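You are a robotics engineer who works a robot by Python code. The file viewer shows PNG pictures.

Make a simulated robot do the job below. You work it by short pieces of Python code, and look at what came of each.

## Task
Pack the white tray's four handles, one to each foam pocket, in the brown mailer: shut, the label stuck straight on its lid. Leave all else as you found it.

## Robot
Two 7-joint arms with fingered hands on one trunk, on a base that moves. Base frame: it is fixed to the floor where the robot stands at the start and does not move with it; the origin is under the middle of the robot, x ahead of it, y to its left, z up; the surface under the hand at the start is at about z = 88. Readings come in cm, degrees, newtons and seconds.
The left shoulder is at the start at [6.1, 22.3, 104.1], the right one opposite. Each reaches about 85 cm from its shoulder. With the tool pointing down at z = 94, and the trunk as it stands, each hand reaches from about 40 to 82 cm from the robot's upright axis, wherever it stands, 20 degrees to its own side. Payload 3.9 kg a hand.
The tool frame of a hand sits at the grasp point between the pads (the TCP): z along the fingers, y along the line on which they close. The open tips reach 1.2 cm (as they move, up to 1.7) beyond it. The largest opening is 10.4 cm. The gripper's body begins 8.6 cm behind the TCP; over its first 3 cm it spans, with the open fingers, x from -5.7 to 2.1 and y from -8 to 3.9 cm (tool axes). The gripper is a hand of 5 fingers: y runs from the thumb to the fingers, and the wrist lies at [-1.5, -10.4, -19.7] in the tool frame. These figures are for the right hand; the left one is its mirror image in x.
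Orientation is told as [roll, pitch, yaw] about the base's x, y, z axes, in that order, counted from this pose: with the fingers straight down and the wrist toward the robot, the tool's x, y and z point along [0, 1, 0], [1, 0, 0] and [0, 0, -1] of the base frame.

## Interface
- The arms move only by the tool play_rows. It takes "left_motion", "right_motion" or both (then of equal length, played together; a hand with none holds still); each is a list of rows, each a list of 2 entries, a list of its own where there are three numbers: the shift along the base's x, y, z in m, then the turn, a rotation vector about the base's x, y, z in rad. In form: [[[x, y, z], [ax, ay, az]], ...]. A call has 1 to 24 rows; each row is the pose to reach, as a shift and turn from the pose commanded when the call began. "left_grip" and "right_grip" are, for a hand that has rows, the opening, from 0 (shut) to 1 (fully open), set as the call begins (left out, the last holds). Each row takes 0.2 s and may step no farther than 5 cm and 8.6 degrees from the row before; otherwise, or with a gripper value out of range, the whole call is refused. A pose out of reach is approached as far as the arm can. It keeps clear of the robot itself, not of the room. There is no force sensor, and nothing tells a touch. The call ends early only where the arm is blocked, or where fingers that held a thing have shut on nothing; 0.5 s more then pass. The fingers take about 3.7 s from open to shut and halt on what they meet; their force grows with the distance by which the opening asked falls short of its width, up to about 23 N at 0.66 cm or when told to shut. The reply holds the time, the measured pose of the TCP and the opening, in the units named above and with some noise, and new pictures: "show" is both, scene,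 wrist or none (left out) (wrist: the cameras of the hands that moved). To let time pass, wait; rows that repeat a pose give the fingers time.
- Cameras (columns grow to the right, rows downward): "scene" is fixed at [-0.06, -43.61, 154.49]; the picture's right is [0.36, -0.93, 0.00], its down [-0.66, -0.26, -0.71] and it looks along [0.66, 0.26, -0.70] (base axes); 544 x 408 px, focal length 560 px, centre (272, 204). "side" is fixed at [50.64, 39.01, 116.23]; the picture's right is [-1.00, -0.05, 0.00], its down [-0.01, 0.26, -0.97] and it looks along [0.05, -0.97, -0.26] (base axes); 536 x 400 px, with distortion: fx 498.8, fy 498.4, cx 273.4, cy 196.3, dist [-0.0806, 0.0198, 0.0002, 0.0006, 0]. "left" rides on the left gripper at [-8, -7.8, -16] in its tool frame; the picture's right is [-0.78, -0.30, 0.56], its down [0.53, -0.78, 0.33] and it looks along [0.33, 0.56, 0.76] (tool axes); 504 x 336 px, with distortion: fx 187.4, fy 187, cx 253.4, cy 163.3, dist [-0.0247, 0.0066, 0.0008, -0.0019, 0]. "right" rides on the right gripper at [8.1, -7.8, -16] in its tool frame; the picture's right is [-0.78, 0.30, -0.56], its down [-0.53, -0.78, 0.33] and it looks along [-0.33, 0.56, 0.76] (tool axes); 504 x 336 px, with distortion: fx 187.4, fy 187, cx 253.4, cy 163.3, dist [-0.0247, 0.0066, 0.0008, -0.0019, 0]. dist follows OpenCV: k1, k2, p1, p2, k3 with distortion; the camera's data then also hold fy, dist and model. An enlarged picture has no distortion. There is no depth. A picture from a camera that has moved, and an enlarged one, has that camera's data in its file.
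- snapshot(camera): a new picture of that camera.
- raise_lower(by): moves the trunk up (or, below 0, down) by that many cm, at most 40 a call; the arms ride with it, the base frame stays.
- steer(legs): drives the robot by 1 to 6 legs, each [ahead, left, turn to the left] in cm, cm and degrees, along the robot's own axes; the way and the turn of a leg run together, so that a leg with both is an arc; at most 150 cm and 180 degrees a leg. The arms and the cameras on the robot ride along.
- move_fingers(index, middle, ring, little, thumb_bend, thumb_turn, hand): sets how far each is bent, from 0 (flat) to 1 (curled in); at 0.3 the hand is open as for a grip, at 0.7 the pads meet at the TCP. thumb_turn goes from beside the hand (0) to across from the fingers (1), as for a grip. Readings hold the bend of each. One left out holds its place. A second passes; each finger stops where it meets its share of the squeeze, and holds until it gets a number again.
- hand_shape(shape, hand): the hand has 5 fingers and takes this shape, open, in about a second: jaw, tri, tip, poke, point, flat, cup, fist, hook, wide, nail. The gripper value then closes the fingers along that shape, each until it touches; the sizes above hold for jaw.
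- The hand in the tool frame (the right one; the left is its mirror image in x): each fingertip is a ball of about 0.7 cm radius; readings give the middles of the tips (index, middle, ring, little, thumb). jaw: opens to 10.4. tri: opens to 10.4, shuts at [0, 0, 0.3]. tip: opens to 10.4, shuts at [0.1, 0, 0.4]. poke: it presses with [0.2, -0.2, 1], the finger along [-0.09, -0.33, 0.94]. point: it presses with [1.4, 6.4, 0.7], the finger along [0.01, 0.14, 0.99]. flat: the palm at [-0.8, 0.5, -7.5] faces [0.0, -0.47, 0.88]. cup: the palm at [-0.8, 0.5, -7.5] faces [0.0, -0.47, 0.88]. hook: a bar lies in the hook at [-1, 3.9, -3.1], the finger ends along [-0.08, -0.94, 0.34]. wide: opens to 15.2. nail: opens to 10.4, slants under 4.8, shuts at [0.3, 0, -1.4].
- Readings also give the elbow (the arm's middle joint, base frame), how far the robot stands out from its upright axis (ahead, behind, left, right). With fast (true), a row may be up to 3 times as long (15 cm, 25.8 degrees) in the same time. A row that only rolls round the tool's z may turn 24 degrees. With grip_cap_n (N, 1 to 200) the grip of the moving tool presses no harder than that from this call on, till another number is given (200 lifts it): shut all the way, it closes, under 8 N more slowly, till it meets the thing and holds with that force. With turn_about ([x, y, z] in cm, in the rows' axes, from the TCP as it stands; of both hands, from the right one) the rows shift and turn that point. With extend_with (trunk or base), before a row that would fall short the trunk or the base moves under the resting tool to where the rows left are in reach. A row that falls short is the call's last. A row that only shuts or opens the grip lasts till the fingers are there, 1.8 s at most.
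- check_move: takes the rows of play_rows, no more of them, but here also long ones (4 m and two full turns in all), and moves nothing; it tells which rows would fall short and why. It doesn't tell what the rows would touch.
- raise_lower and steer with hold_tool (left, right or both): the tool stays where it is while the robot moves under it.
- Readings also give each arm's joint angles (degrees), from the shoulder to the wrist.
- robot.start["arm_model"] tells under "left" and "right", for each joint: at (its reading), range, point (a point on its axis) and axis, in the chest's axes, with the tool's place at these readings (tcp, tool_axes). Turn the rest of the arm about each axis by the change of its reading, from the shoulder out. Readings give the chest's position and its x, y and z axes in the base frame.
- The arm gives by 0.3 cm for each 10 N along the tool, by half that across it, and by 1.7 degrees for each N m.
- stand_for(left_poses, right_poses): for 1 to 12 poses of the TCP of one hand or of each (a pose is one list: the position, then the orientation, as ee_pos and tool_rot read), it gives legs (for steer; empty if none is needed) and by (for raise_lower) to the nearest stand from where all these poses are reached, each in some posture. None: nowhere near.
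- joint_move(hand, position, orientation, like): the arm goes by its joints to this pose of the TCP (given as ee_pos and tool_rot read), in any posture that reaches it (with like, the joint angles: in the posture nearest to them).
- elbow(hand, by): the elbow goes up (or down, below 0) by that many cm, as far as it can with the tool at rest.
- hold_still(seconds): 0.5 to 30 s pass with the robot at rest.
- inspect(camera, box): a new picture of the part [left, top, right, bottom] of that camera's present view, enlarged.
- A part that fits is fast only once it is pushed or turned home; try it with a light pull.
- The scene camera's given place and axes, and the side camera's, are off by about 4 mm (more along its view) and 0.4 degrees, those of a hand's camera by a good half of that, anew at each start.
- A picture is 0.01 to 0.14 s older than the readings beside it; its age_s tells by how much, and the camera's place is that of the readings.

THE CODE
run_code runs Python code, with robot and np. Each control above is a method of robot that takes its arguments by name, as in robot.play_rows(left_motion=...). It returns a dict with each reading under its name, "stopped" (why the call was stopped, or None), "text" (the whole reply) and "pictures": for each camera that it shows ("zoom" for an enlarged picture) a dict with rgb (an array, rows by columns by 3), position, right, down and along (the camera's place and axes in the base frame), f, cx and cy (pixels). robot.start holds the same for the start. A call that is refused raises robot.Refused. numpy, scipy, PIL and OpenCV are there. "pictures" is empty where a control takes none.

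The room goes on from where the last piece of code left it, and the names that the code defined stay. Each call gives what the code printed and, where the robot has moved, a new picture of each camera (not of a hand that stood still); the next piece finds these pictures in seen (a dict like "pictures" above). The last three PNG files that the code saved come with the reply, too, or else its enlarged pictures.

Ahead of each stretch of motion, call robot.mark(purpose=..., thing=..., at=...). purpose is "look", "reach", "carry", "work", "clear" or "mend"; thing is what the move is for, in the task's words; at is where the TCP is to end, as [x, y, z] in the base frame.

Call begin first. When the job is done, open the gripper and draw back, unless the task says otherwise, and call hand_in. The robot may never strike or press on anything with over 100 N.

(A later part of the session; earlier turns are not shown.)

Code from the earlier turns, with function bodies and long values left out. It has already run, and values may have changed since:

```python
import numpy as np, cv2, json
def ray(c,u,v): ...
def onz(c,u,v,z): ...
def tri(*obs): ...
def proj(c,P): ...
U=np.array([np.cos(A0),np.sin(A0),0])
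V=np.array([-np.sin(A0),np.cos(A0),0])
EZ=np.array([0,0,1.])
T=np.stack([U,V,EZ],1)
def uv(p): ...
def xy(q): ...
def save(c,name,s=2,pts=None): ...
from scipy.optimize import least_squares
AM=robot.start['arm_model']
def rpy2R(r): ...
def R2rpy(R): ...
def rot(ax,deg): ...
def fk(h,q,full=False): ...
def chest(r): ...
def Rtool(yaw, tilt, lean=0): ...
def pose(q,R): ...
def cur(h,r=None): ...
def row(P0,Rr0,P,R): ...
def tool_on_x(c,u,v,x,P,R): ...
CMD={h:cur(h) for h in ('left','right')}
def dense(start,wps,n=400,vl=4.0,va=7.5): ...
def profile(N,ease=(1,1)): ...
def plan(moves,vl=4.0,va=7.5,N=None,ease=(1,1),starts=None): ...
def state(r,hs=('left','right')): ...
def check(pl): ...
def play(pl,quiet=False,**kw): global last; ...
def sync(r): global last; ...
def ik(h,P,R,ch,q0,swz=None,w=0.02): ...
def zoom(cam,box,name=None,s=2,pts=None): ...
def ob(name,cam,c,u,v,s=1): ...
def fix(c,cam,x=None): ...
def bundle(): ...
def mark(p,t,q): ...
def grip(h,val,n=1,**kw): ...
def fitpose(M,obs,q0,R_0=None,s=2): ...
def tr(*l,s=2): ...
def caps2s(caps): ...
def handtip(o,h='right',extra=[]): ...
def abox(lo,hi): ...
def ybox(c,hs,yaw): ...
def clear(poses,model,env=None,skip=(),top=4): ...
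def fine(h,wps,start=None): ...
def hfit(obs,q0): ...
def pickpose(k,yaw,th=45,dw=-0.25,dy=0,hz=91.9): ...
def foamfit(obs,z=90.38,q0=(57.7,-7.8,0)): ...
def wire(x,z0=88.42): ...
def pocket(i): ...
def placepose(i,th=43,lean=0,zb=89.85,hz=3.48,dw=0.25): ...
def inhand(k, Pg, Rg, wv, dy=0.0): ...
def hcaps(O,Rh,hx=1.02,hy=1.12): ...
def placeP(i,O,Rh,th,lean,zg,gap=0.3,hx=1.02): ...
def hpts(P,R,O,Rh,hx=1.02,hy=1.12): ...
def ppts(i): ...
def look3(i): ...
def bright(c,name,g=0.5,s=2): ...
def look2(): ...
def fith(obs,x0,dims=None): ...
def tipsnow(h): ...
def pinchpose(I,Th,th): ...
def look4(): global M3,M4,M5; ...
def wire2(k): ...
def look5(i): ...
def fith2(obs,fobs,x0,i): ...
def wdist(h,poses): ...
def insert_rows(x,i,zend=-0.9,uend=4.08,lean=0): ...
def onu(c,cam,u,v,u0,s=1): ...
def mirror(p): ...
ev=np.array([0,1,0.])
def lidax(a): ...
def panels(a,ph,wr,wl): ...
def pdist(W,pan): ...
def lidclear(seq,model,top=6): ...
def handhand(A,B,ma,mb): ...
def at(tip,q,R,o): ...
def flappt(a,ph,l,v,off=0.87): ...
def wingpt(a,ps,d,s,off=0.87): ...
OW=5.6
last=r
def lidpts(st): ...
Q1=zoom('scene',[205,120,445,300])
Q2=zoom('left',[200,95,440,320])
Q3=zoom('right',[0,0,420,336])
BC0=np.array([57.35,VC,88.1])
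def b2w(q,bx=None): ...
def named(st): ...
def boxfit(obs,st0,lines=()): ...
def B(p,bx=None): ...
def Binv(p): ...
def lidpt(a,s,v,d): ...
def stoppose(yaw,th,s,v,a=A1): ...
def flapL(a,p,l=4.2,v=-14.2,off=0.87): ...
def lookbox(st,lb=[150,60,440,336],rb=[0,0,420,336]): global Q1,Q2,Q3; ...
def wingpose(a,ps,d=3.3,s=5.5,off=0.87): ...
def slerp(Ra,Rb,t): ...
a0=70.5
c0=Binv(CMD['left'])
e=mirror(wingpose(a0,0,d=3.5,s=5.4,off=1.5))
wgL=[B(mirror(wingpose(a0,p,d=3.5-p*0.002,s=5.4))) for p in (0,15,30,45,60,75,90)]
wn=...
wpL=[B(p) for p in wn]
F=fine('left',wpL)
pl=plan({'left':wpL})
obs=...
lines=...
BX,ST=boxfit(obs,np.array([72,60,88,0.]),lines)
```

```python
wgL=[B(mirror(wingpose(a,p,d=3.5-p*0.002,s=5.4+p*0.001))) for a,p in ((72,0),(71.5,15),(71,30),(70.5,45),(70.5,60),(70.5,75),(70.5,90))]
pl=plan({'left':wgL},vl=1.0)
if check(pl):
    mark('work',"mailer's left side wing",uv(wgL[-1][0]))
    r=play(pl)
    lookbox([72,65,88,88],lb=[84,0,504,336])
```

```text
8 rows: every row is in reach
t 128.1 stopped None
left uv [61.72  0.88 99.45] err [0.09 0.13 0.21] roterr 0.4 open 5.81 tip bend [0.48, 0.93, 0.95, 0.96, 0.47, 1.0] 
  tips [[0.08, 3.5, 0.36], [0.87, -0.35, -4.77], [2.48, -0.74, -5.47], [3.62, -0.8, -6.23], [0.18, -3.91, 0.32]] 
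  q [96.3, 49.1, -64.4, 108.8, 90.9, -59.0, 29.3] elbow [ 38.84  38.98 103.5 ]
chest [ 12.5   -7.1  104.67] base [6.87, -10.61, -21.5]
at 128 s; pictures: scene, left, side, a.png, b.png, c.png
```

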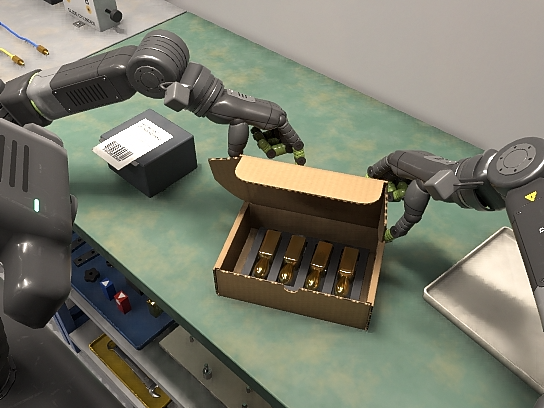

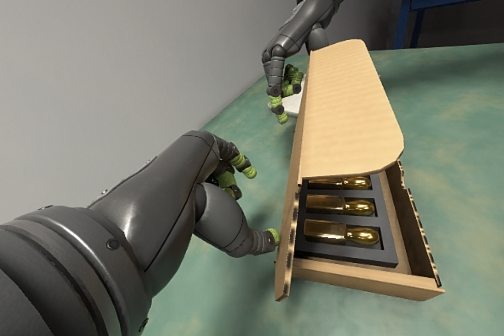

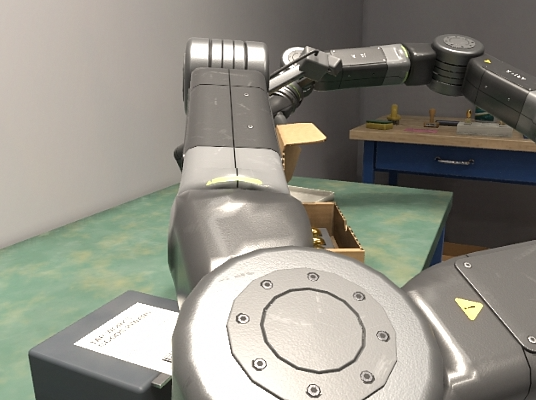

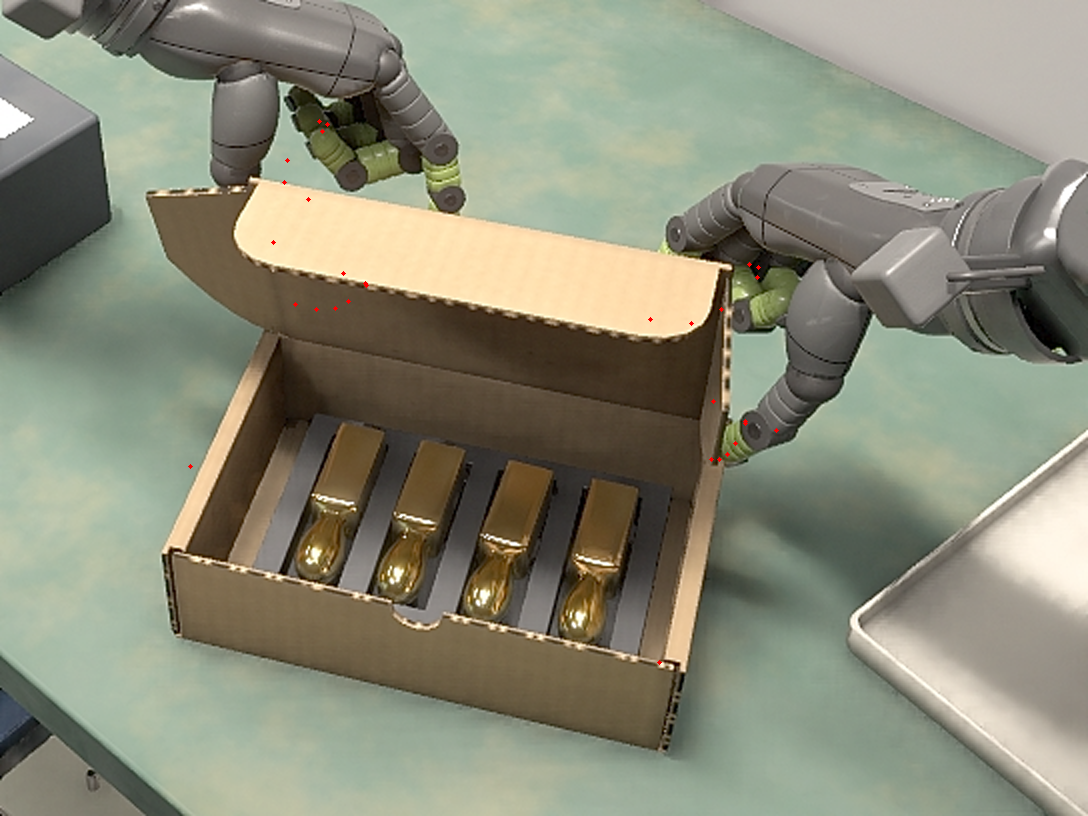

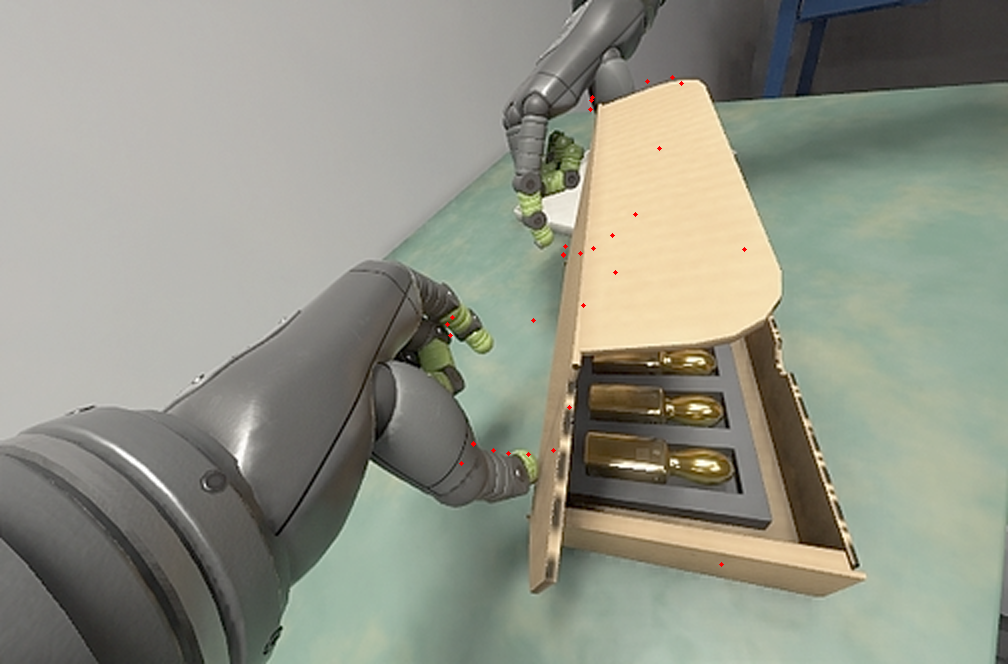

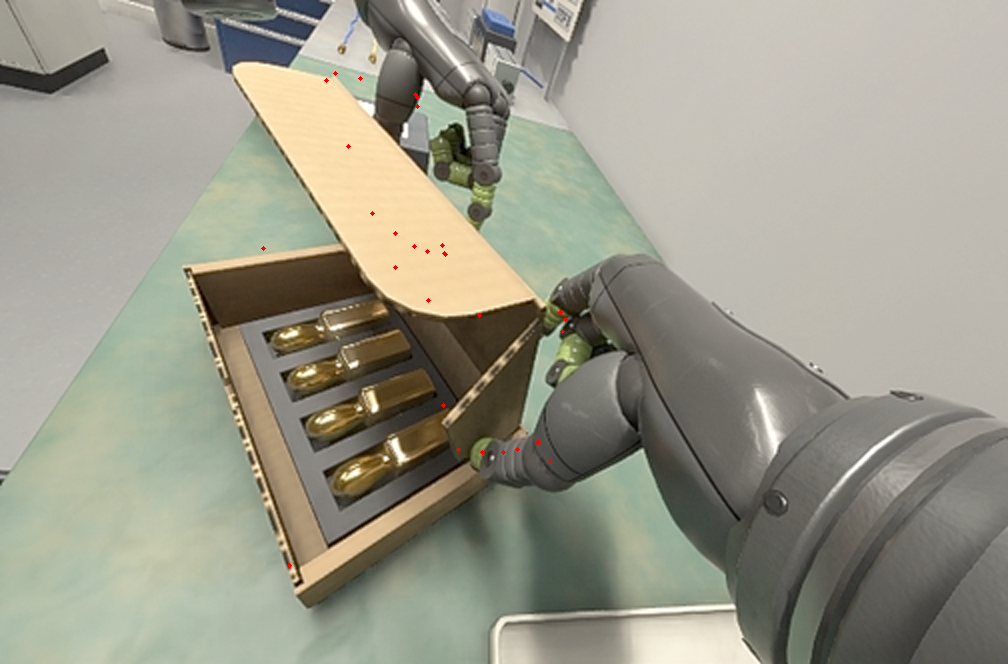

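```python
obs=[('scene',Q1,'FLt',163,552),('scene',Q1,'FRt',685,670),('scene',Q1,'FRb',668,753),('scene',Q1,'FLb',172,634),
('scene',Q1,'lidL',251,181),('scene',Q1,'lidR',731,268),('scene',Q1,'wL1',147,194),('scene',Q1,'wR1',727,403),
('left',Q2,'lidL',575,366),('left',Q2,'wL1',552,584),('left',Q2,'wL2',535,593),('left',Q2,'FLt',865,576),
('right',Q3,'lidR',542,304),('right',Q3,'wR1',445,423),('right',Q3,'FRt',296,596),('right',Q3,'FLt',183,268)]
lines=[('scene',Q1,400,293),('scene',Q1,600,330),('left',Q2,735,155),('left',Q2,768,235),('right',Q3,270,135),('right',Q3,335,235)]
BX,ST=boxfit(obs,np.array([72,65,75,2.]),lines)
for h in ('left','right'):
    t=tipsnow(h); print(h,[uv(Binv((xy(t[i]),np.eye(3)))[0]) for i in (0,4)])
print(BC0)
```

```text
box [-0.14 -0.67 26.9 ] lid,flap,wR,wL [71.61 65.89 77.93  3.09] rms 0.93
left [array([66.92, -4.83, 99.7 ]), array([63.61,  1.61, 98.1 ])]
right [array([ 64.55, -15.05,  99.7 ]), array([ 58.93, -19.24,  98.1 ])]
[57.35 -7.75 88.1 ]
at 128 s; pictures: scene, side
```

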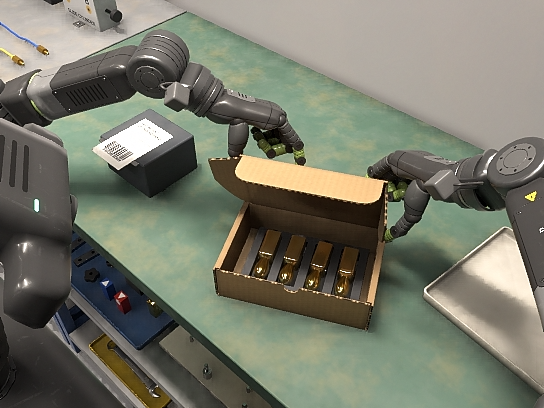

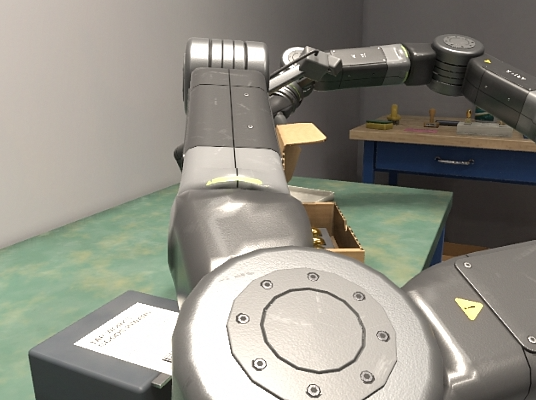

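```python
def Rh(phi,down): return Rtool(phi-90,-(90-down))
def stopR(s,v,phi,down,a=72,o=0.5,off=0.87): return at(-1,lidpt(a,s,v,off),Rh(phi,down),o)
BX27=BX.copy()
def bxturn(bx,piv,dy):
    p=b2w(piv,bx); c=BC0+[bx[0],bx[1],0]; c2=p+rot(EZ,dy)@(c-p); return np.r_[(c2-BC0)[:2],bx[2]+dy]
# pivot of last slip
A=np.array([2.28,-0.31,14.27]); f=lambda p:(b2w([p[0],p[1],88],A)-b2w([p[0],p[1],88],BX27))[:2]
piv=np.r_[least_squares(f,[60,-18]).x,88]; print('pivot nominal',piv)
BXn=bxturn(BX27,piv,-17); print(BXn)
for phi in (20,35,50):
  for down in (35,):
    p1=stopR(1.5,-0.8,phi,down); p2=stopR(6.5,-0.8,phi+17,down-8)
    print(phi,down,wdist('right',[B(p1),B(p2,BXn)]))
    lidclear([(p1,[72,66,45,3]),(p2,[72,66,45,90])],handtip(0.5),6)
    pre=(xy([52,-14,100]),Rh(phi+15,down))
    pl=plan({'right':[B((xy([60,-24,100]),Rh(75,40))),B(pre),B(p1),B(stopR(1.5,-0.8,phi+17,down),BXn),B(p2,BXn)]}); check(pl)
print(AM['right']['range'])
pn=Binv(CMD['right']); print(uv(pn[0]),T.T@pn[1])
```

```text
pivot nominal [ 55.03 -18.61  88.  ]
[ 3.13 -0.31  9.9 ]
20 35 [33. 35.]
[('lid', (-0.82, 'imid', 1)), ('back', (0.54, 'itip', 0)), ('flap', (0.77, 'palm', 1)), ('wL', (1.73, 'tprox', 1)), ('lwall', (2.61, 'ttip', 0)), ('front', (3.01, 'palm', 0))]
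22 rows: right hand would fall short: row 14, 16, 17, 18, 19, 20, 21, 22 (row 14: joint 4, 7 at its end (1 is at the shoulder); short by 1.1 cm and 4.0 degrees; another posture of the arm reaches the last pose; with extend_with the robot looks for a place from which the rows are in reach)
35 35 [32. 34.]
[('lid', (-1.0, 'iprox', 1)), ('back', (0.46, 'itip', 0)), ('flap', (0.49, 'palm', 1)), ('wL', (1.88, 'ttip', 1)), ('lwall', (2.77, 'ttip', 0)), ('front', (3.53, 'palm', 0))]
21 rows: right hand would fall short: row 16, 17, 18, 19, 20, 21 (row 16: joint 1, 2 at its end (1 is at the shoulder); short by 0.5 cm and 0.0 degrees; another posture of the arm reaches the last pose; with extend_with the robot looks for a place from which the rows are in reach)
50 35 [33. 36.]
[('lid', (-1.54, 'palm', 1)), ('flap', (0.16, 'palm', 1)), ('back', (0.45, 'itip', 0)), ('wL', (1.89, 'ttip', 1)), ('lwall', (2.79, 'ttip', 0)), ('front', (4.14, 'palm', 0))]
20 rows: right hand would fall short: row 16, 17, 18 (row 16: joint 1, 2 at its end (1 is at the shoulder); short by 0.6 cm and 1.0 degrees; another posture of the arm reaches the last pose; with extend_with the robot looks for a place from which the rows are in reach)
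[[-66.0, 170.0], [-23.0, 147.0], [-147.0, 147.0], [2.0, 144.0], [-164.0, 164.0], [-115.0, 115.0], [-172.0, 172.0]]
[ 61.85 -17.33  99.26] [[-0.63  0.78 -0.04]
 [ 0.7   0.58  0.41]
 [ 0.34  0.22 -0.91]]
at 128 s; pictures: scene, side
```

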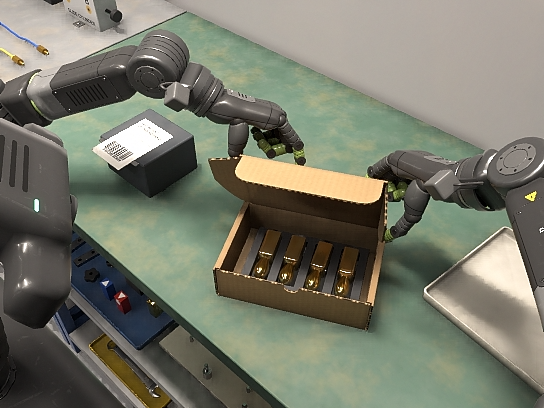

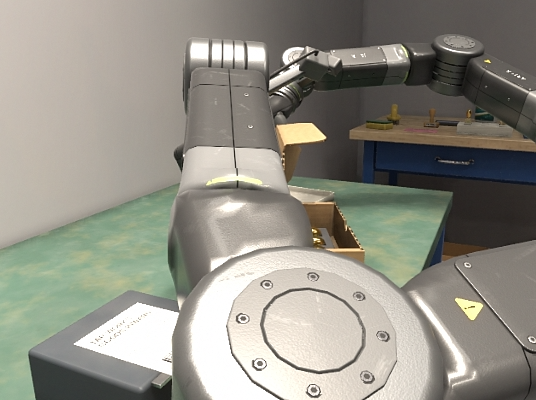

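```python
def Rw(yaz,tilt,a): return rot(V,(a-90))@Rtool(-yaz,-tilt)
def pinchL(a,ps,yaz,tilt=60,d=3.2,s=8.5,tip=0,off=0,o=0.3,al=None): return mirror(at(tip,wingpt(a,ps,d,s,off),Rw(yaz,tilt,a if al is None else al),o))
a0=72
c0=Binv(CMD['left']); print(uv(c0[0]),T.T@c0[1])
for tilt in (45,60,75):
    e=pinchL(a0,3,15,tilt)
    wn=[(xy([67.5,3,102]),slerp(c0[1],e[1],0.25)),(xy([64.5,10.5,104]),slerp(c0[1],e[1],0.7)),pinchL(a0,3,12,tilt,d=6.5,s=9.3),e]
    tw=[pinchL(a0,p,y,tilt) for p,y in ((15,30),(30,45),(45,60),(60,75))]
    print(tilt,wdist('left',[B(p) for p in wn+tw]))
    pl=plan({'left':[B(p) for p in wn+tw]}); check(pl)
    lidclear([(p,[a0,66,78,ps]) for p,ps in zip([e]+tw,(3,15,30,45,60))],handtip(0.3,'left'),5)
    q=np.array(last['left_joint angles']); ch=chest(last)
    for p in wn+tw:
        q,er,pts=ik('left',*B(p),ch,q); print('   ',q.round(0),round(er,2),uv(pts[3]).round(0))
```

```text
[65.44 -1.57 99.24] [[ 0.86  0.46 -0.21]
 [ 0.37 -0.86 -0.35]
 [-0.34  0.22 -0.91]]
45 [36. 23. 18. 21. 22. 26. 30. 36.]
20 rows: left hand would fall short: row 8, 9, 10, 11, 12, 13, 14, 15, 16, 17, 18, 19, 20 (row 8: joint 4 at its end (1 is at the shoulder); short by 0.7 cm and 4.0 degrees; another posture of the arm reaches the last pose; with extend_with the robot looks for a place from which the rows are in reach)
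[('wL', (-0.07, 'ttip', 1)), ('lid', (2.32, 'ttip', 4)), ('flap', (2.76, 'tbase', 4)), ('lwall', (5.48, 'curl', 4)), ('front', (5.85, 'curl', 4))]
    [ 95.  60. -61. 119.  79. -56.  51.] 0.0 [ 34.  43. 103.]
    [ 92.  73. -54. 144.  54. -70. 101.] 0.22 [ 27.  46. 103.]
    [ 102.   49.  -62.  144.   45. -105.  127.] 4.51 [ 39.  39. 105.]
    [ 102.   40.  -70.  144.   35. -112.  135.] 2.59 [ 42.  35. 105.]
    [ 130.   31.  -99.  144.   49. -115.  172.] 1.49 [ 42.  31. 118.]
    [ 131.   32.  -98.  139.   54. -115.  172.] 6.77 [ 41.  32. 118.]
    [ 136.   28. -100.  127.   64. -115.  172.] 12.38 [ 41.  29. 121.]
    [ 170.  -23. -145.   93.  126.  -84.  172.] 13.92 [ 28.   2. 131.]
60 [36. 23. 16. 18. 19. 23. 28. 34.]
21 rows: left hand would fall short: row 8, 9, 10, 11, 12, 13, 14, 15, 16, 17, 18, 19, 20, 21 (row 8: joint 4 at its end (1 is at the shoulder); short by 0.4 cm and 2.0 degrees; the last pose is in reach with the trunk moved by -5.0 cm; with extend_with the robot looks for a place from which the rows are in reach)
[('wL', (-0.06, 'ttip', 4)), ('lid', (2.34, 'ttip', 4)), ('lwall', (3.98, 'curl', 4)), ('front', (4.23, 'curl', 4)), ('flap', (4.34, 'tbase', 4))]
    [ 93.  61. -61. 119.  81. -50.  49.] 0.0 [ 33.  43. 102.]
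    [ 83.  81. -53. 144.  46. -50. 106.] 0.76 [ 23.  48. 103.]
    [ 83.  59. -53. 144.  31. -80. 126.] 6.99 [ 34.  43. 100.]
    [ 80.  43. -59. 144.  14. -97. 129.] 5.27 [40. 37. 96.]
    [  54.    9.  -48.  144.  -35. -115.   98.] 3.92 [39. 19. 81.]
    [  45.   -1.  -53.  144.  -61. -115.   92.] 0.34 [36. 14. 78.]
    [  42.   -9.  -56.  134.  -80. -115.   96.] 0.0 [34.  8. 77.]
    [  40.  -19.  -54.  121.  -95. -115.  103.] 0.0 [32.  4. 78.]
75 [36. 23. 16. 18. 19. 23. 28. 35.]
21 rows: left hand would fall short: row 9, 10, 11, 12, 13, 14, 15, 16, 17, 18, 19, 20, 21 (row 9: joint 4 at its end (1 is at the shoulder); short by 1.1 cm and 7.0 degrees; another posture of the arm reaches the last pose; with extend_with the robot looks for a place from which the rows are in reach)
[('wL', (-0.06, 'ttip', 0)), ('label', (1.1, 'wrist', 0)), ('disp', (2.11, 'wrist', 0)), ('lwall', (2.2, 'palm', 4)), ('front', (2.24, 'palm', 4))]
    [ 90.  63. -60. 118.  84. -45.  46.] 0.0 [ 32.  44. 102.]
    [ 78.  87. -59. 144.  26. -32. 124.] 0.48 [ 19.  48. 104.]
    [ 51.  69. -46. 144.  -8. -50. 148.] 6.76 [26. 46. 95.]
    [ 49.  48. -47. 144. -14. -68. 135.] 5.28 [32. 39. 87.]
    [ 38.  19. -49. 144. -45. -87. 118.] 4.27 [32. 25. 77.]
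    [ 35.   7. -55. 144. -66. -96. 112.] 0.63 [31. 18. 75.]
    [  36.   -1.  -59.  134.  -83. -104.  115.] 0.0 [31. 13. 75.]
    [  39.   -9.  -59.  121.  -96. -111.  119.] 0.0 [32.  8. 76.]
at 128 s; pictures: scene, side
```

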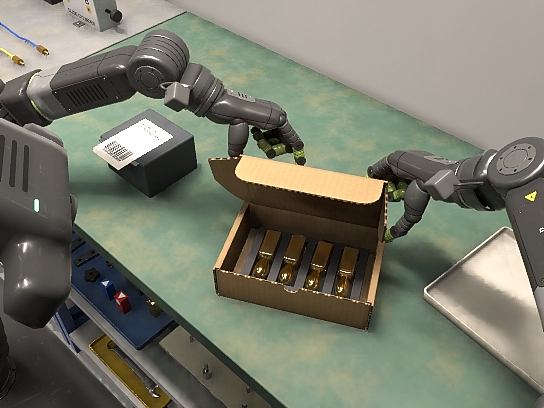

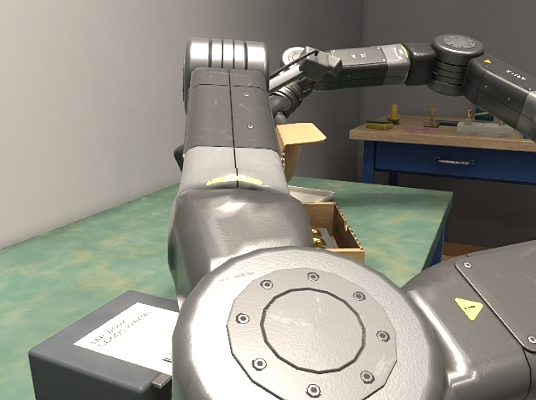

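```python
def frame(y,zp):
    y=np.array(y,float); y/=np.linalg.norm(y); z=np.array(zp,float); z=z-(z@y)*y; z/=np.linalg.norm(z); return T@np.stack([np.cross(y,z),y,z],1)
OH=6.7; DH=OH+1.28
def holdR(a,ps=90,d=3.3,s=8.5,off=0.87,ds=2.6,dn=4.17,lean=None,ao=None):
    ao=a if ao is None else ao
    es,n=lidax(ao); y=ds*es-dn*n+np.sqrt(DH**2-ds**2-dn**2)*ev
    lean=0.0+(72-ao)*0.006 if lean is None else lean
    return at(-1,wingpt(a,ps,d,s,off),frame(y,[lean,0.45,-0.87]),OH)
a0=72
mR,mL=handtip(OH),handtip(OH,'left')
for lean in (-0.15,0,0.15):
    lidclear([(holdR(a0,lean=lean),[a0,66,90,90])],mR,4)
# left: reposition and fold
Lp=lambda ps,d,s,off=0.87:mirror(holdR(a0,ps,d,s,off,lean=-0.1))
L0=Lp(3,4.1,10.3,1.25); foldL=[(3,4.1,10.3),(18,4.1,9.5),(33,4.0,8.9),(48,3.8,8.6),(63,3.6,8.5),(77,3.45,8.5),(91,3.3,8.5)]
c0=Binv(CMD['left'])
wpL=[B((0.5*(c0[0]+L0[0])+0.5*U,slerp(c0[1],L0[1],0.5))),B(L0)]
# right: stop
Rs=frame([0.42,0.88,0.2],[0.25,0.3,-0.9])
def stopF(v,gap=0.15): return xy(flappt(a0,66,5.3,v,0)-[0.72+gap,0,0])-Rs@np.array([0.02,OH/2+0.64+0.25,-0.4]),Rs
S0=stopF(-2.0); r0=Binv(CMD['right'])
print(uv(S0[0]))
wpR=[B((xy([62.3,-19,104]),slerp(r0[1],Rs,0.2))),B((xy([58,-18,109.7]),slerp(r0[1],Rs,0.6))),B((xy([51.2,-10.5,109.3]),Rs)),B((S0[0]-0.7*U+[0,0,0.3]-0.8*V,Rs)),B(S0)]
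FR=fine('right',wpR); FL=fine('left',wpL)
for st in ([72,66,45,3],[75,66,60,3]):
    lidclear([(Binv(p),st) for p in FR[25:]],mR,4); 
lidclear([(Binv(p),ST) for p in FR[:25]],mR,4); lidclear([(Binv(p),ST) for p in FL],mL,4)
handhand(FR,FL,mR,mL); handhand([S0]*7,[Lp(*f) for f in foldL],mR,mL)
lidclear([(Lp(*f),[a0,66,45,f[0]]) for f in foldL],mL,4)
pl=plan({'right':wpR,'left':wpL}); check(pl)
check({'left':pl['left']+[B(Lp(*f)) for f in foldL]+[B(mirror(holdR(a,lean=-0.1))) for a in (60,50,40)]})
print(wdist('left',[B(Lp(*f)) for f in foldL]+[B(mirror(holdR(a,lean=-0.1))) for a in (60,50,40)]))
check({'right':pl['right']+[wpR[1]]+[B(holdR(a0,p)) for p in (30,60,90)]+[B(holdR(a)) for a in (60,50,40,28,15,0)]})
```

```text
[('lid', (0.03, 'itip', 0)), ('wR', (0.08, 'ttip', 0)), ('flap', (0.89, 'curl', 0)), ('rwall', (6.41, 'ttip', 0))]
[('lid', (-0.05, 'curl', 0)), ('wR', (-0.04, 'curl', 0)), ('flap', (0.29, 'curl', 0)), ('rwall', (6.41, 'ttip', 0))]
[('lid', (-0.52, 'curl', 0)), ('wR', (-0.34, 'curl', 0)), ('flap', (-0.29, 'curl', 0)), ('rwall', (6.41, 'ttip', 0))]
[ 52.19  -5.7  106.25]
[('flap', (0.03, 'itip', 74)), ('wR', (1.2, 'ttip', 0)), ('lid', (2.41, 'itip', 10)), ('wL', (6.64, 'itip', 74))]
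[('flap', (0.77, 'itip', 74)), ('lid', (1.8, 'itip', 8)), ('wR', (1.9, 'ttip', 0)), ('wL', (7.18, 'itip', 74))]
[('wR', (0.51, 'ttip', 0)), ('lid', (1.55, 'curl', 0)), ('flap', (2.35, 'palm', 0)), ('rwall', (3.41, 'ttip', 0))]
[('lid', (-0.17, 'ttip', 0)), ('wL', (-0.17, 'ttip', 0)), ('lwall', (3.34, 'ttip', 0)), ('back', (3.37, 'ttip', 0))]
hand-hand (8.6, 'itip', 'itip', 0)
hand-hand (5.3, 'curl', 'iprox', 6)
[('lid', (0.01, 'itip', 6)), ('wL', (0.06, 'ttip', 0)), ('flap', (0.66, 'curl', 6)), ('lwall', (6.4, 'ttip', 6))]
9 rows: every row is in reach
19 rows: every row is in reach
[34. 33. 32. 32. 32. 32. 32. 30. 30. 30.]
19 rows: right hand would fall short: row 11 (row 11: joint 1, 2 at its end (1 is at the shoulder); short by 0.4 cm and 1.0 degrees; another posture of the arm reaches the last pose; with extend_with the robot looks for a place from which the rows are in reach)
at 128 s; pictures: scene, side
```

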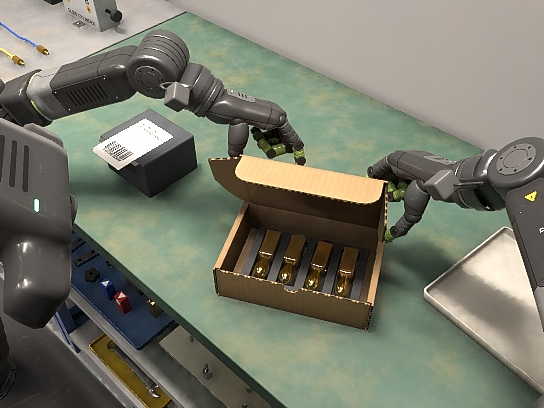

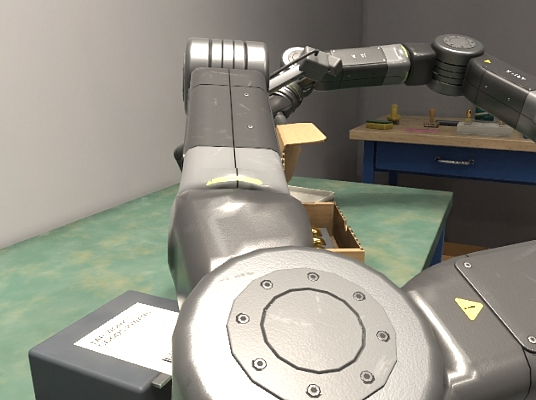

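```python
S0=stopF(-1.4,gap=0.2)
wpR=wpR[:3]+[B((S0[0]-0.7*U+[0,0,0.3]-0.8*V,Rs)),B(S0)]
pl=plan({'right':wpR,'left':wpL},vl=3.6)
if check(pl):
    mark('mend',"mailer's left side wing",uv(wpL[-1][0]))
    r=play(pl,left_grip=OH/10.4,right_grip=OH/10.4)
    lookbox([72,66,45,3],lb=[84,0,504,336])
```

```text
10 rows: every row is in reach
t 131.4 stopped None
right uv [ 51.27  -8.45 106.23] err [-0.09 -0.03 -0.02] roterr 0.3 open 6.68 tip bend [0.44, 0.93, 0.95, 0.96, 0.44, 1.0] 
  tips [[0.05, 3.96, 0.38], [-0.78, -0.36, -4.75], [-2.51, -0.7, -5.51], [-3.65, -0.74, -6.17], [0.04, -4.16, 0.33]] 
  q [-32.3, 141.3, 66.8, 107.9, -27.9, 45.2, 137.6] elbow [ 35.09 -48.45 123.53]
left uv [ 57.89   4.   106.45] err [-0.01 -0.04  0.08] roterr 0.2 open 6.73 tip bend [0.44, 0.93, 0.95, 0.96, 0.43, 1.0] 
  tips [[-0.02, 4.03, 0.49], [0.87, -0.35, -4.77], [2.48, -0.74, -5.47], [3.62, -0.8, -6.23], [0.01, -4.15, 0.3]] 
  q [95.3, 60.9, -55.8, 120.5, 91.5, -50.7, 28.8] elbow [ 33.53  43.02 103.89]
chest [ 12.42  -7.13 104.85] base [6.86, -10.62, -21.5]
at 131 s; pictures: scene, right, left, side, a.png, b.png, c.png
```

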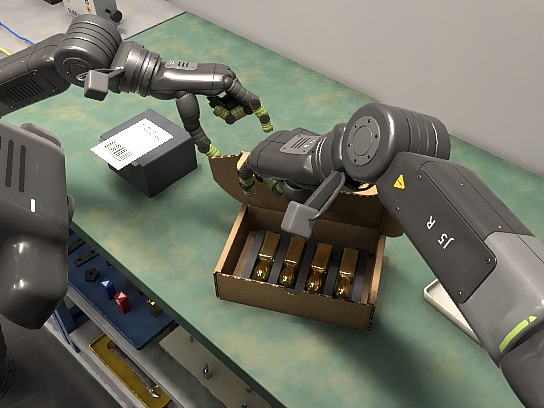

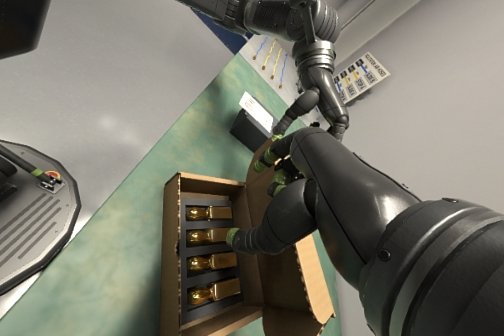

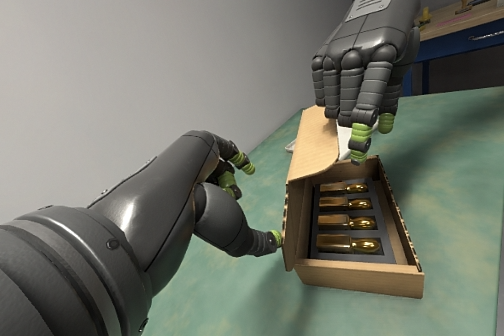

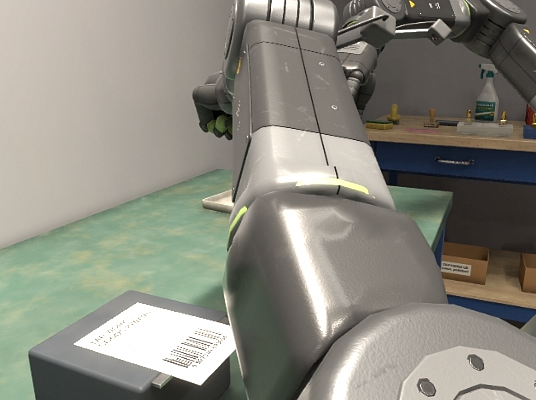

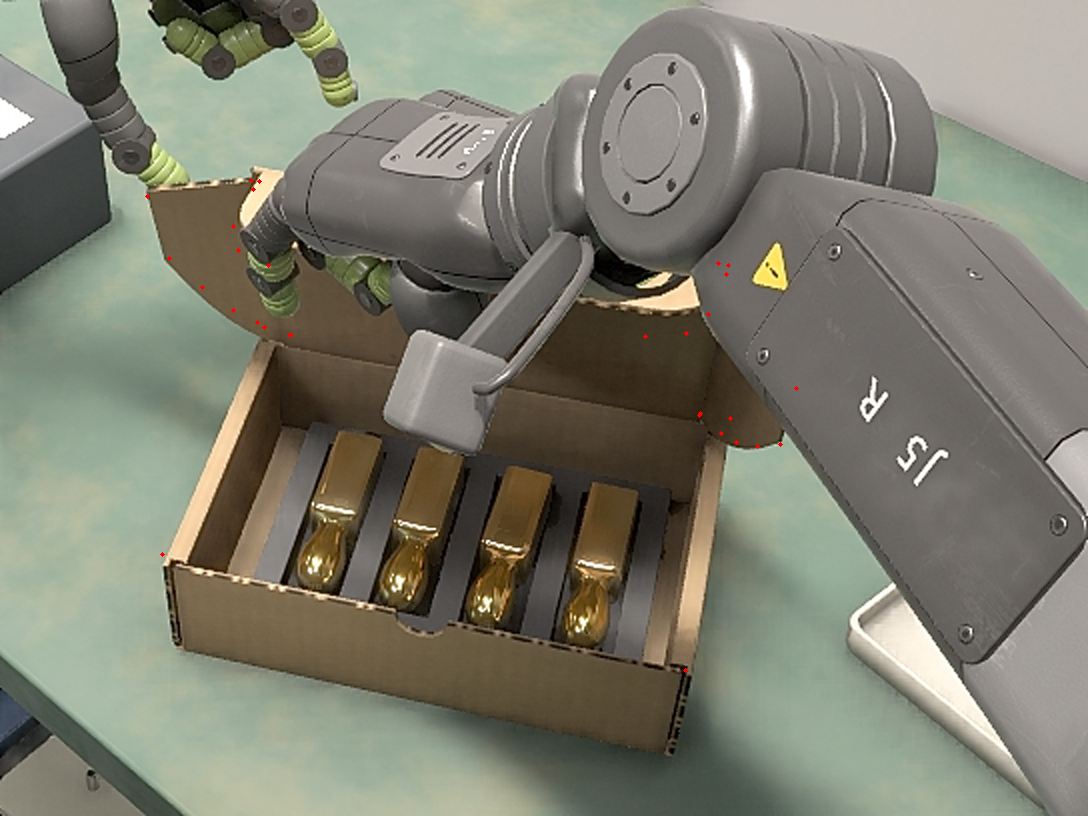

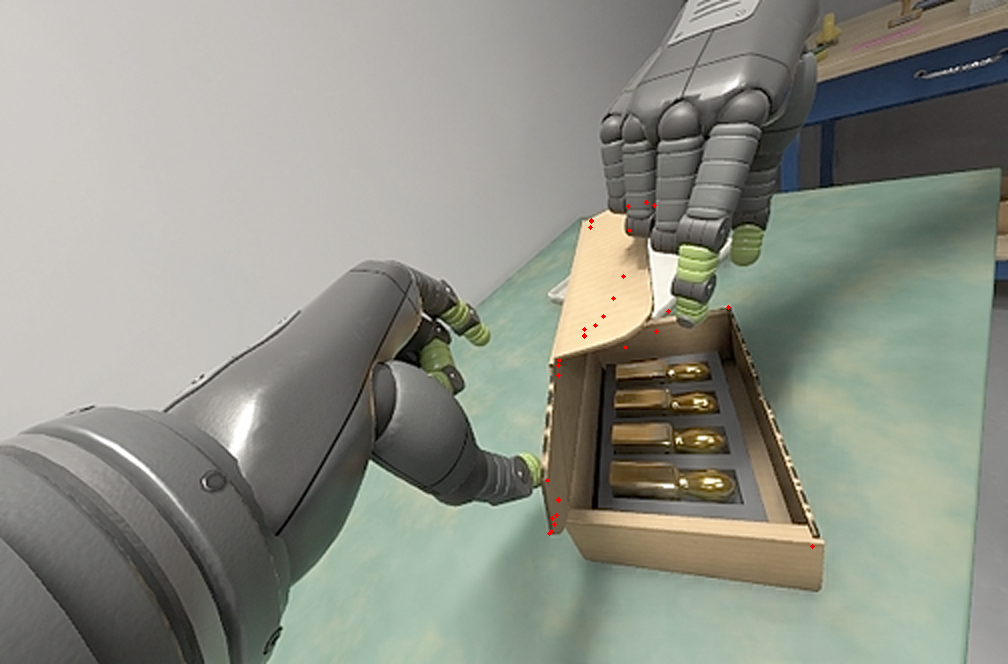

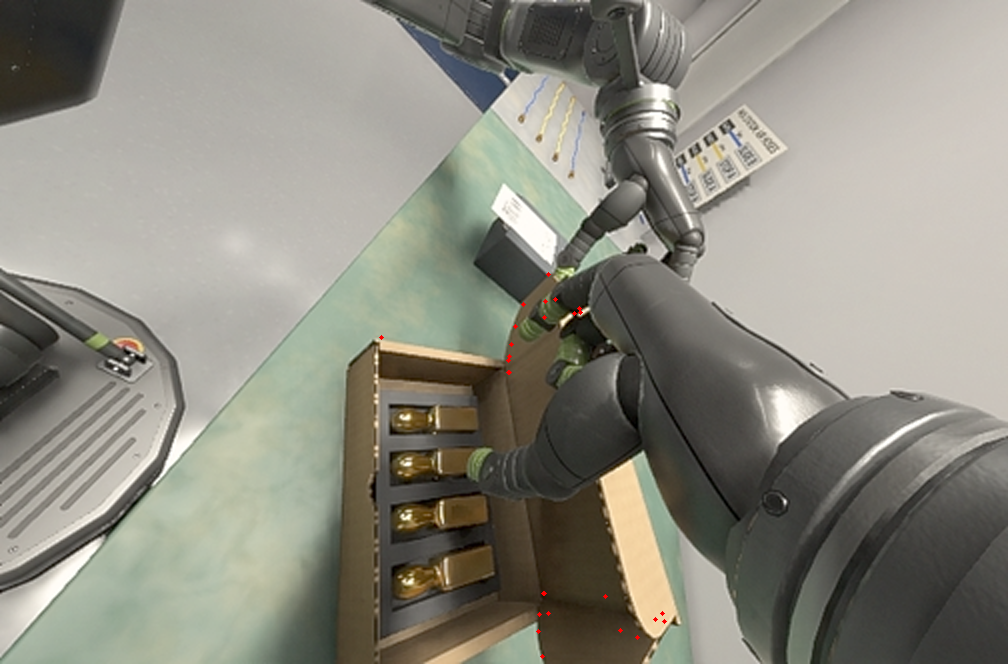

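```python
obs=[('scene',Q1,'FLt',164,562),('scene',Q1,'FRt',691,671),('scene',Q1,'FRb',673,757),('scene',Q1,'FLb',173,646),
('scene',Q1,'lidL',253,169),('scene',Q1,'wL1',147,189),('scene',Q1,'wR2',781,444),
('left',Q2,'lidL',551,360),('left',Q2,'wL1',551,533),('left',Q2,'FLt',823,545),('left',Q2,'FRt',729,309),('left',Q2,'FLb',821,590),('left',Q2,'lidR',582,219),
('right',Q3,'lidR',679,624),('right',Q3,'FLt',377,340)]
lines=[('scene',Q1,600,302),('scene',Q1,640,309),('left',Q2,652,300),('left',Q2,648,260),('right',Q3,606,500),('right',Q3,628,575)]
BX,ST=boxfit(obs,np.array([75,65,45,2.]),lines)
def tipsN(h): t=tipsnow(h); return np.array([uv(Binv((xy(t[i]),np.eye(3)))[0]) for i in (0,4)])
print(tipsN('left'),tipsN('right')); print([flappt(a,ST[1],5.3,-1.4,0) for a in (ST[0],73,72)], wingpt(ST[0],ST[3],4.1,10.3))
zoom('left',[290,110,380,190],'z.png')
```

```text
box [-0.36 -0.84 27.74] lid,flap,wR,wL [75.29 62.87 47.58  4.28] rms 2.45
[[ 65.52  -0.41 108.  ]
 [ 62.4    6.06 104.3 ]] [[ 54.26  -1.3  106.6 ]
 [ 50.65  -8.55 105.1 ]]
[array([ 55.6,  -1.4, 108.3]), array([ 55.04,  -1.4 , 107.94]), array([ 54.8 ,  -1.4 , 107.78])] [ 62.13 -21.5  104.21]
at 131 s; pictures: scene, side, z.png
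```

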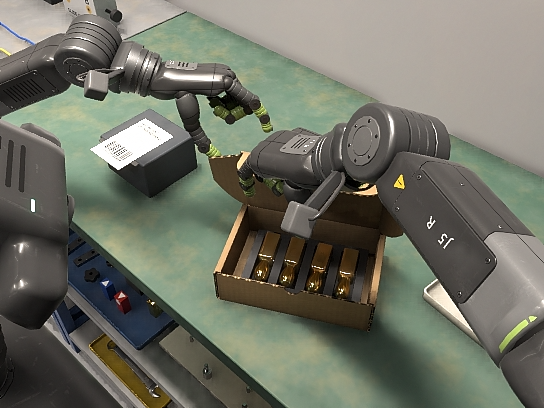

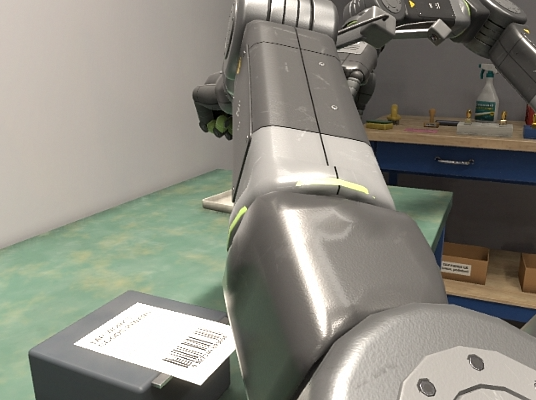

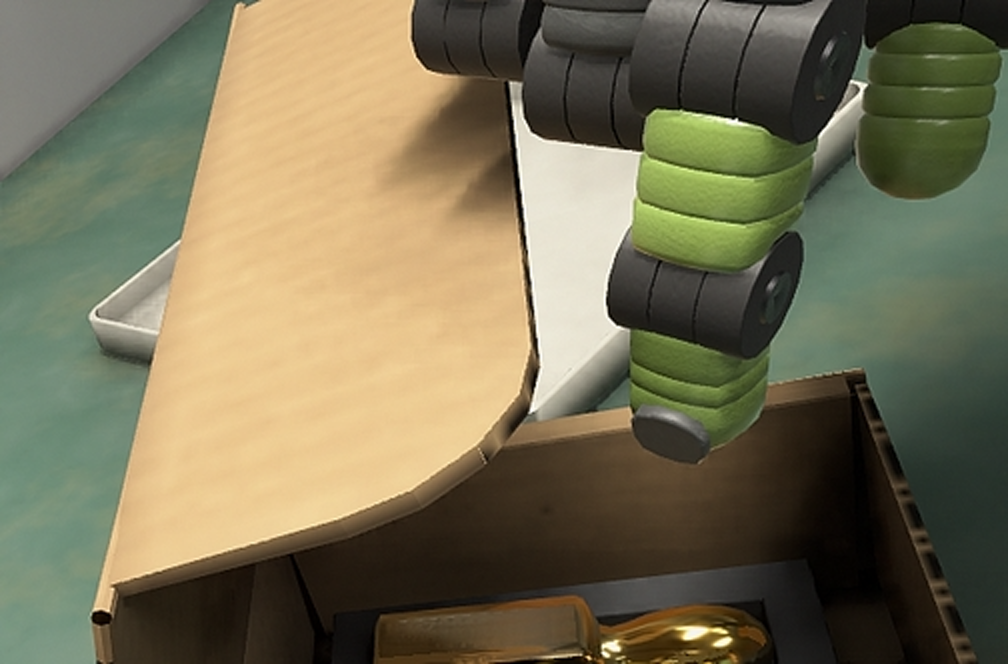

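```python
a0=73
Lp=lambda ps,d,s,off=0.87:mirror(holdR(a0,ps,d,s,off,lean=-0.1))
ub=xy(b2w(BC0+[1,0,0]))-xy(b2w(BC0))
pL=plan({'left':[B(Lp(*f)) for f in foldL[:3]]+[B(Lp(40,3.9,8.75))]},vl=0.9)
n=len(pL['left']); P,R=CMD['right']
pL['right']=[(P+ub*0.4*min(1,(i+1)/2),R) for i in range(n)]
if check(pL):
    mark('work',"mailer's left side wing",uv(pL['left'][-1][0]))
    r=play(pL)
    lookbox([73,64,45,40],lb=[84,0,504,336])
```

```text
6 rows: every row is in reach
t 133.1 stopped None
left uv [ 56.01   2.17 104.14] err [ 0.07 -0.19  0.08] roterr 0.3 open 6.84 tip bend [0.44, 0.93, 0.95, 0.96, 0.43, 1.0] 
  tips [[-0.02, 4.03, 0.49], [0.87, -0.35, -4.77], [2.48, -0.74, -5.47], [3.62, -0.8, -6.23], [0.16, -4.26, 0.38]] 
  q [93.6, 61.4, -57.2, 127.1, 83.5, -49.7, 37.6] elbow [ 33.17  43.32 103.29]
right uv [ 51.53  -8.19 106.36] err [-0.2   0.05  0.11] roterr 0.2 open 6.53 tip bend [0.44, 0.93, 0.95, 0.96, 0.44, 1.0] 
  tips [[0.05, 3.96, 0.38], [-0.78, -0.36, -4.75], [-2.51, -0.7, -5.51], [-3.65, -0.74, -6.17], [0.04, -4.16, 0.33]] 
  q [-32.7, 141.8, 66.9, 107.1, -27.7, 45.3, 137.2] elbow [ 35.34 -48.4  123.49]
chest [ 12.38  -7.13 104.85] base [6.86, -10.62, -21.5]
at 133 s; pictures: scene, right, left, side, a.png, b.png, c.png
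```

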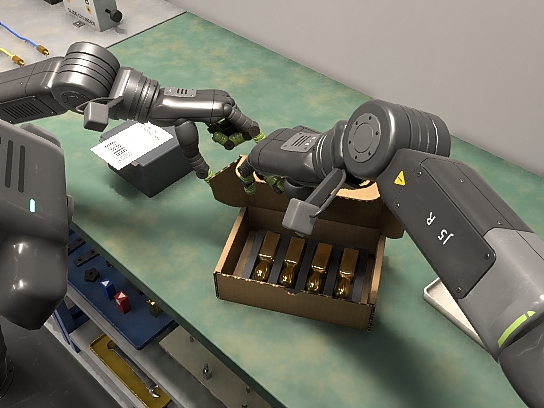

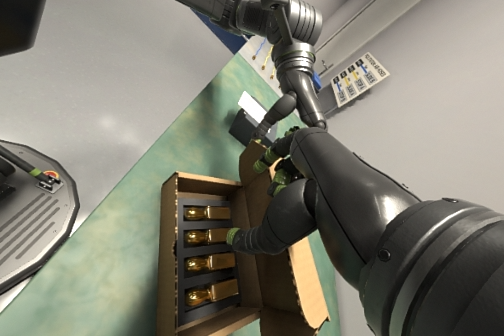

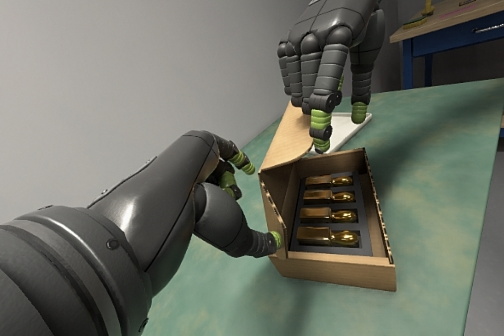

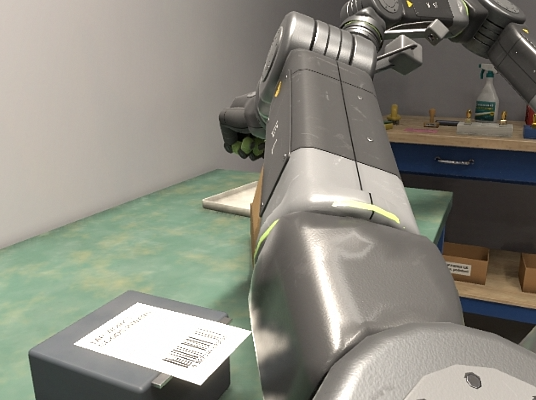

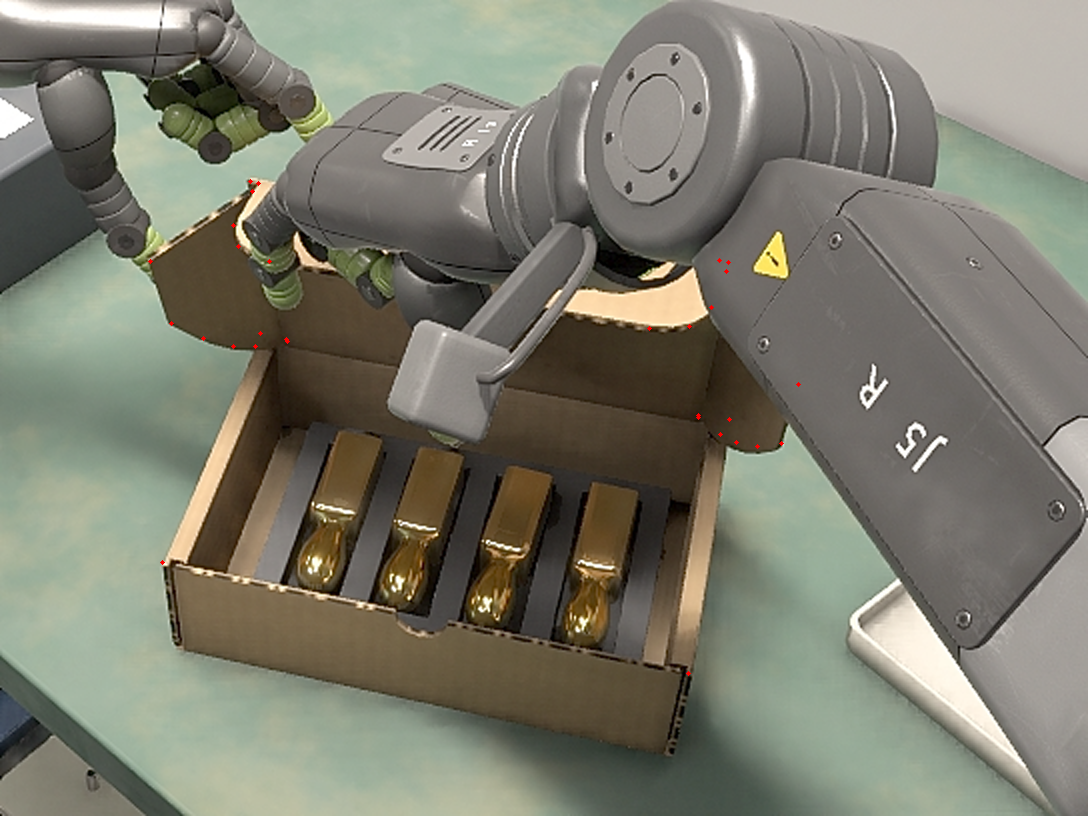

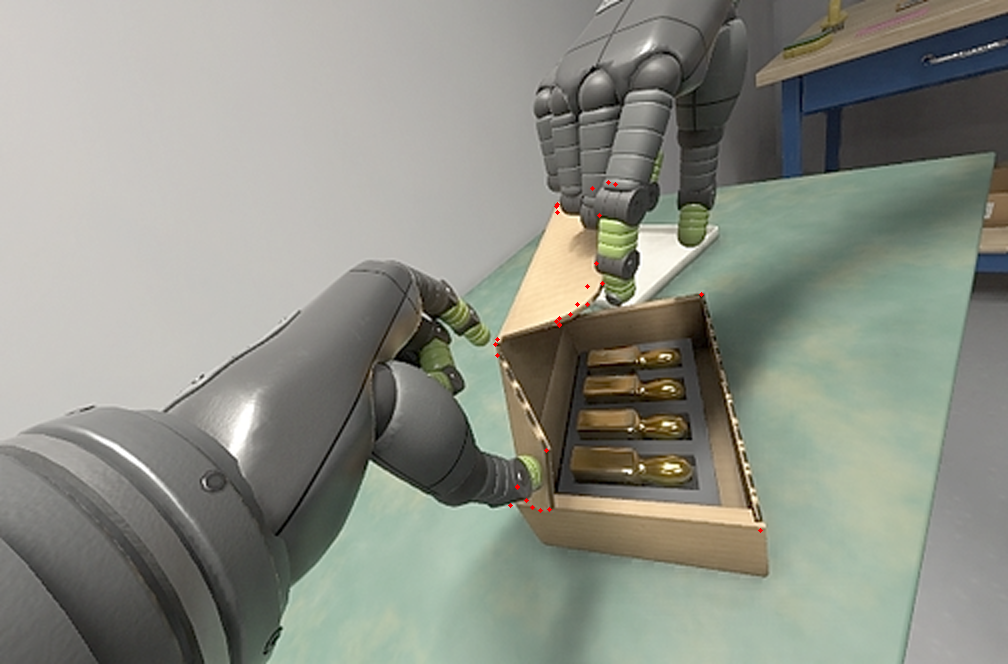

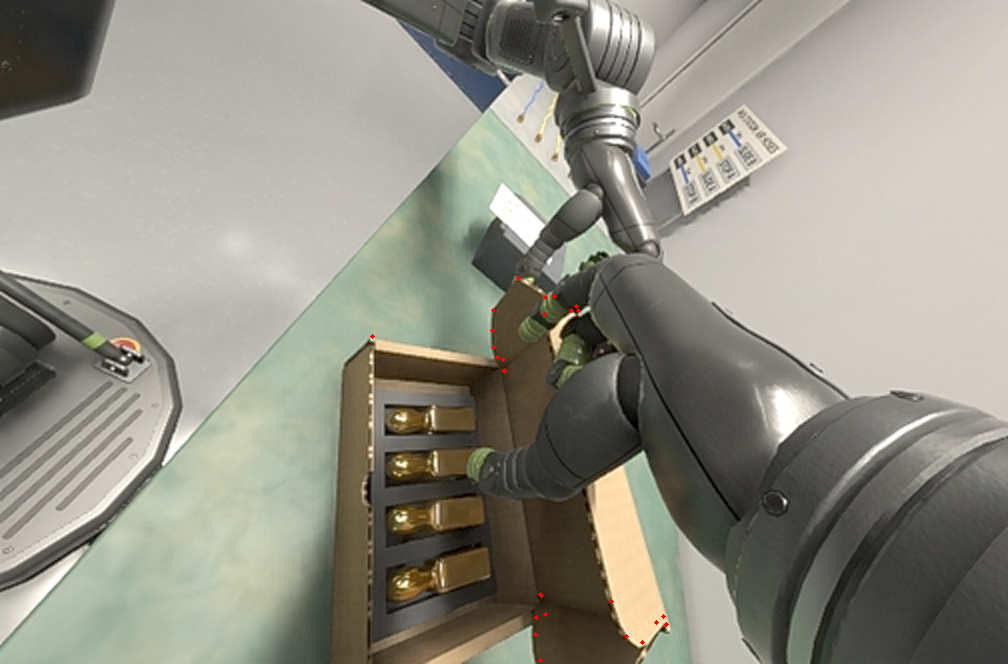

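```python
pL=plan({'left':[B(Lp(*f)) for f in foldL[3:]]},vl=1.0)
mark('work',"mailer's left side wing",uv(pL['left'][-1][0]))
r=play(pL)
lookbox([73,64,45,88],lb=[84,0,504,336])
```

```text
t 134.6 stopped None
left uv [ 55.96  -0.64 103.31] err [-0.07  0.05 -0.08] roterr 0.3 open 6.87 tip bend [0.44, 0.93, 0.95, 0.96, 0.43, 0.99] 
  tips [[-0.02, 4.03, 0.49], [0.93, -0.33, -4.71], [2.48, -0.74, -5.47], [3.62, -0.8, -6.23], [-0.19, -4.32, 0.31]] 
  q [94.9, 56.5, -60.1, 127.7, 76.6, -50.4, 44.4] elbow [ 35.86  41.57 103.49]
chest [ 12.45  -7.07 104.93] base [6.86, -10.61, -21.5]
at 135 s; pictures: scene, left, side, a.png, b.png, c.png
```

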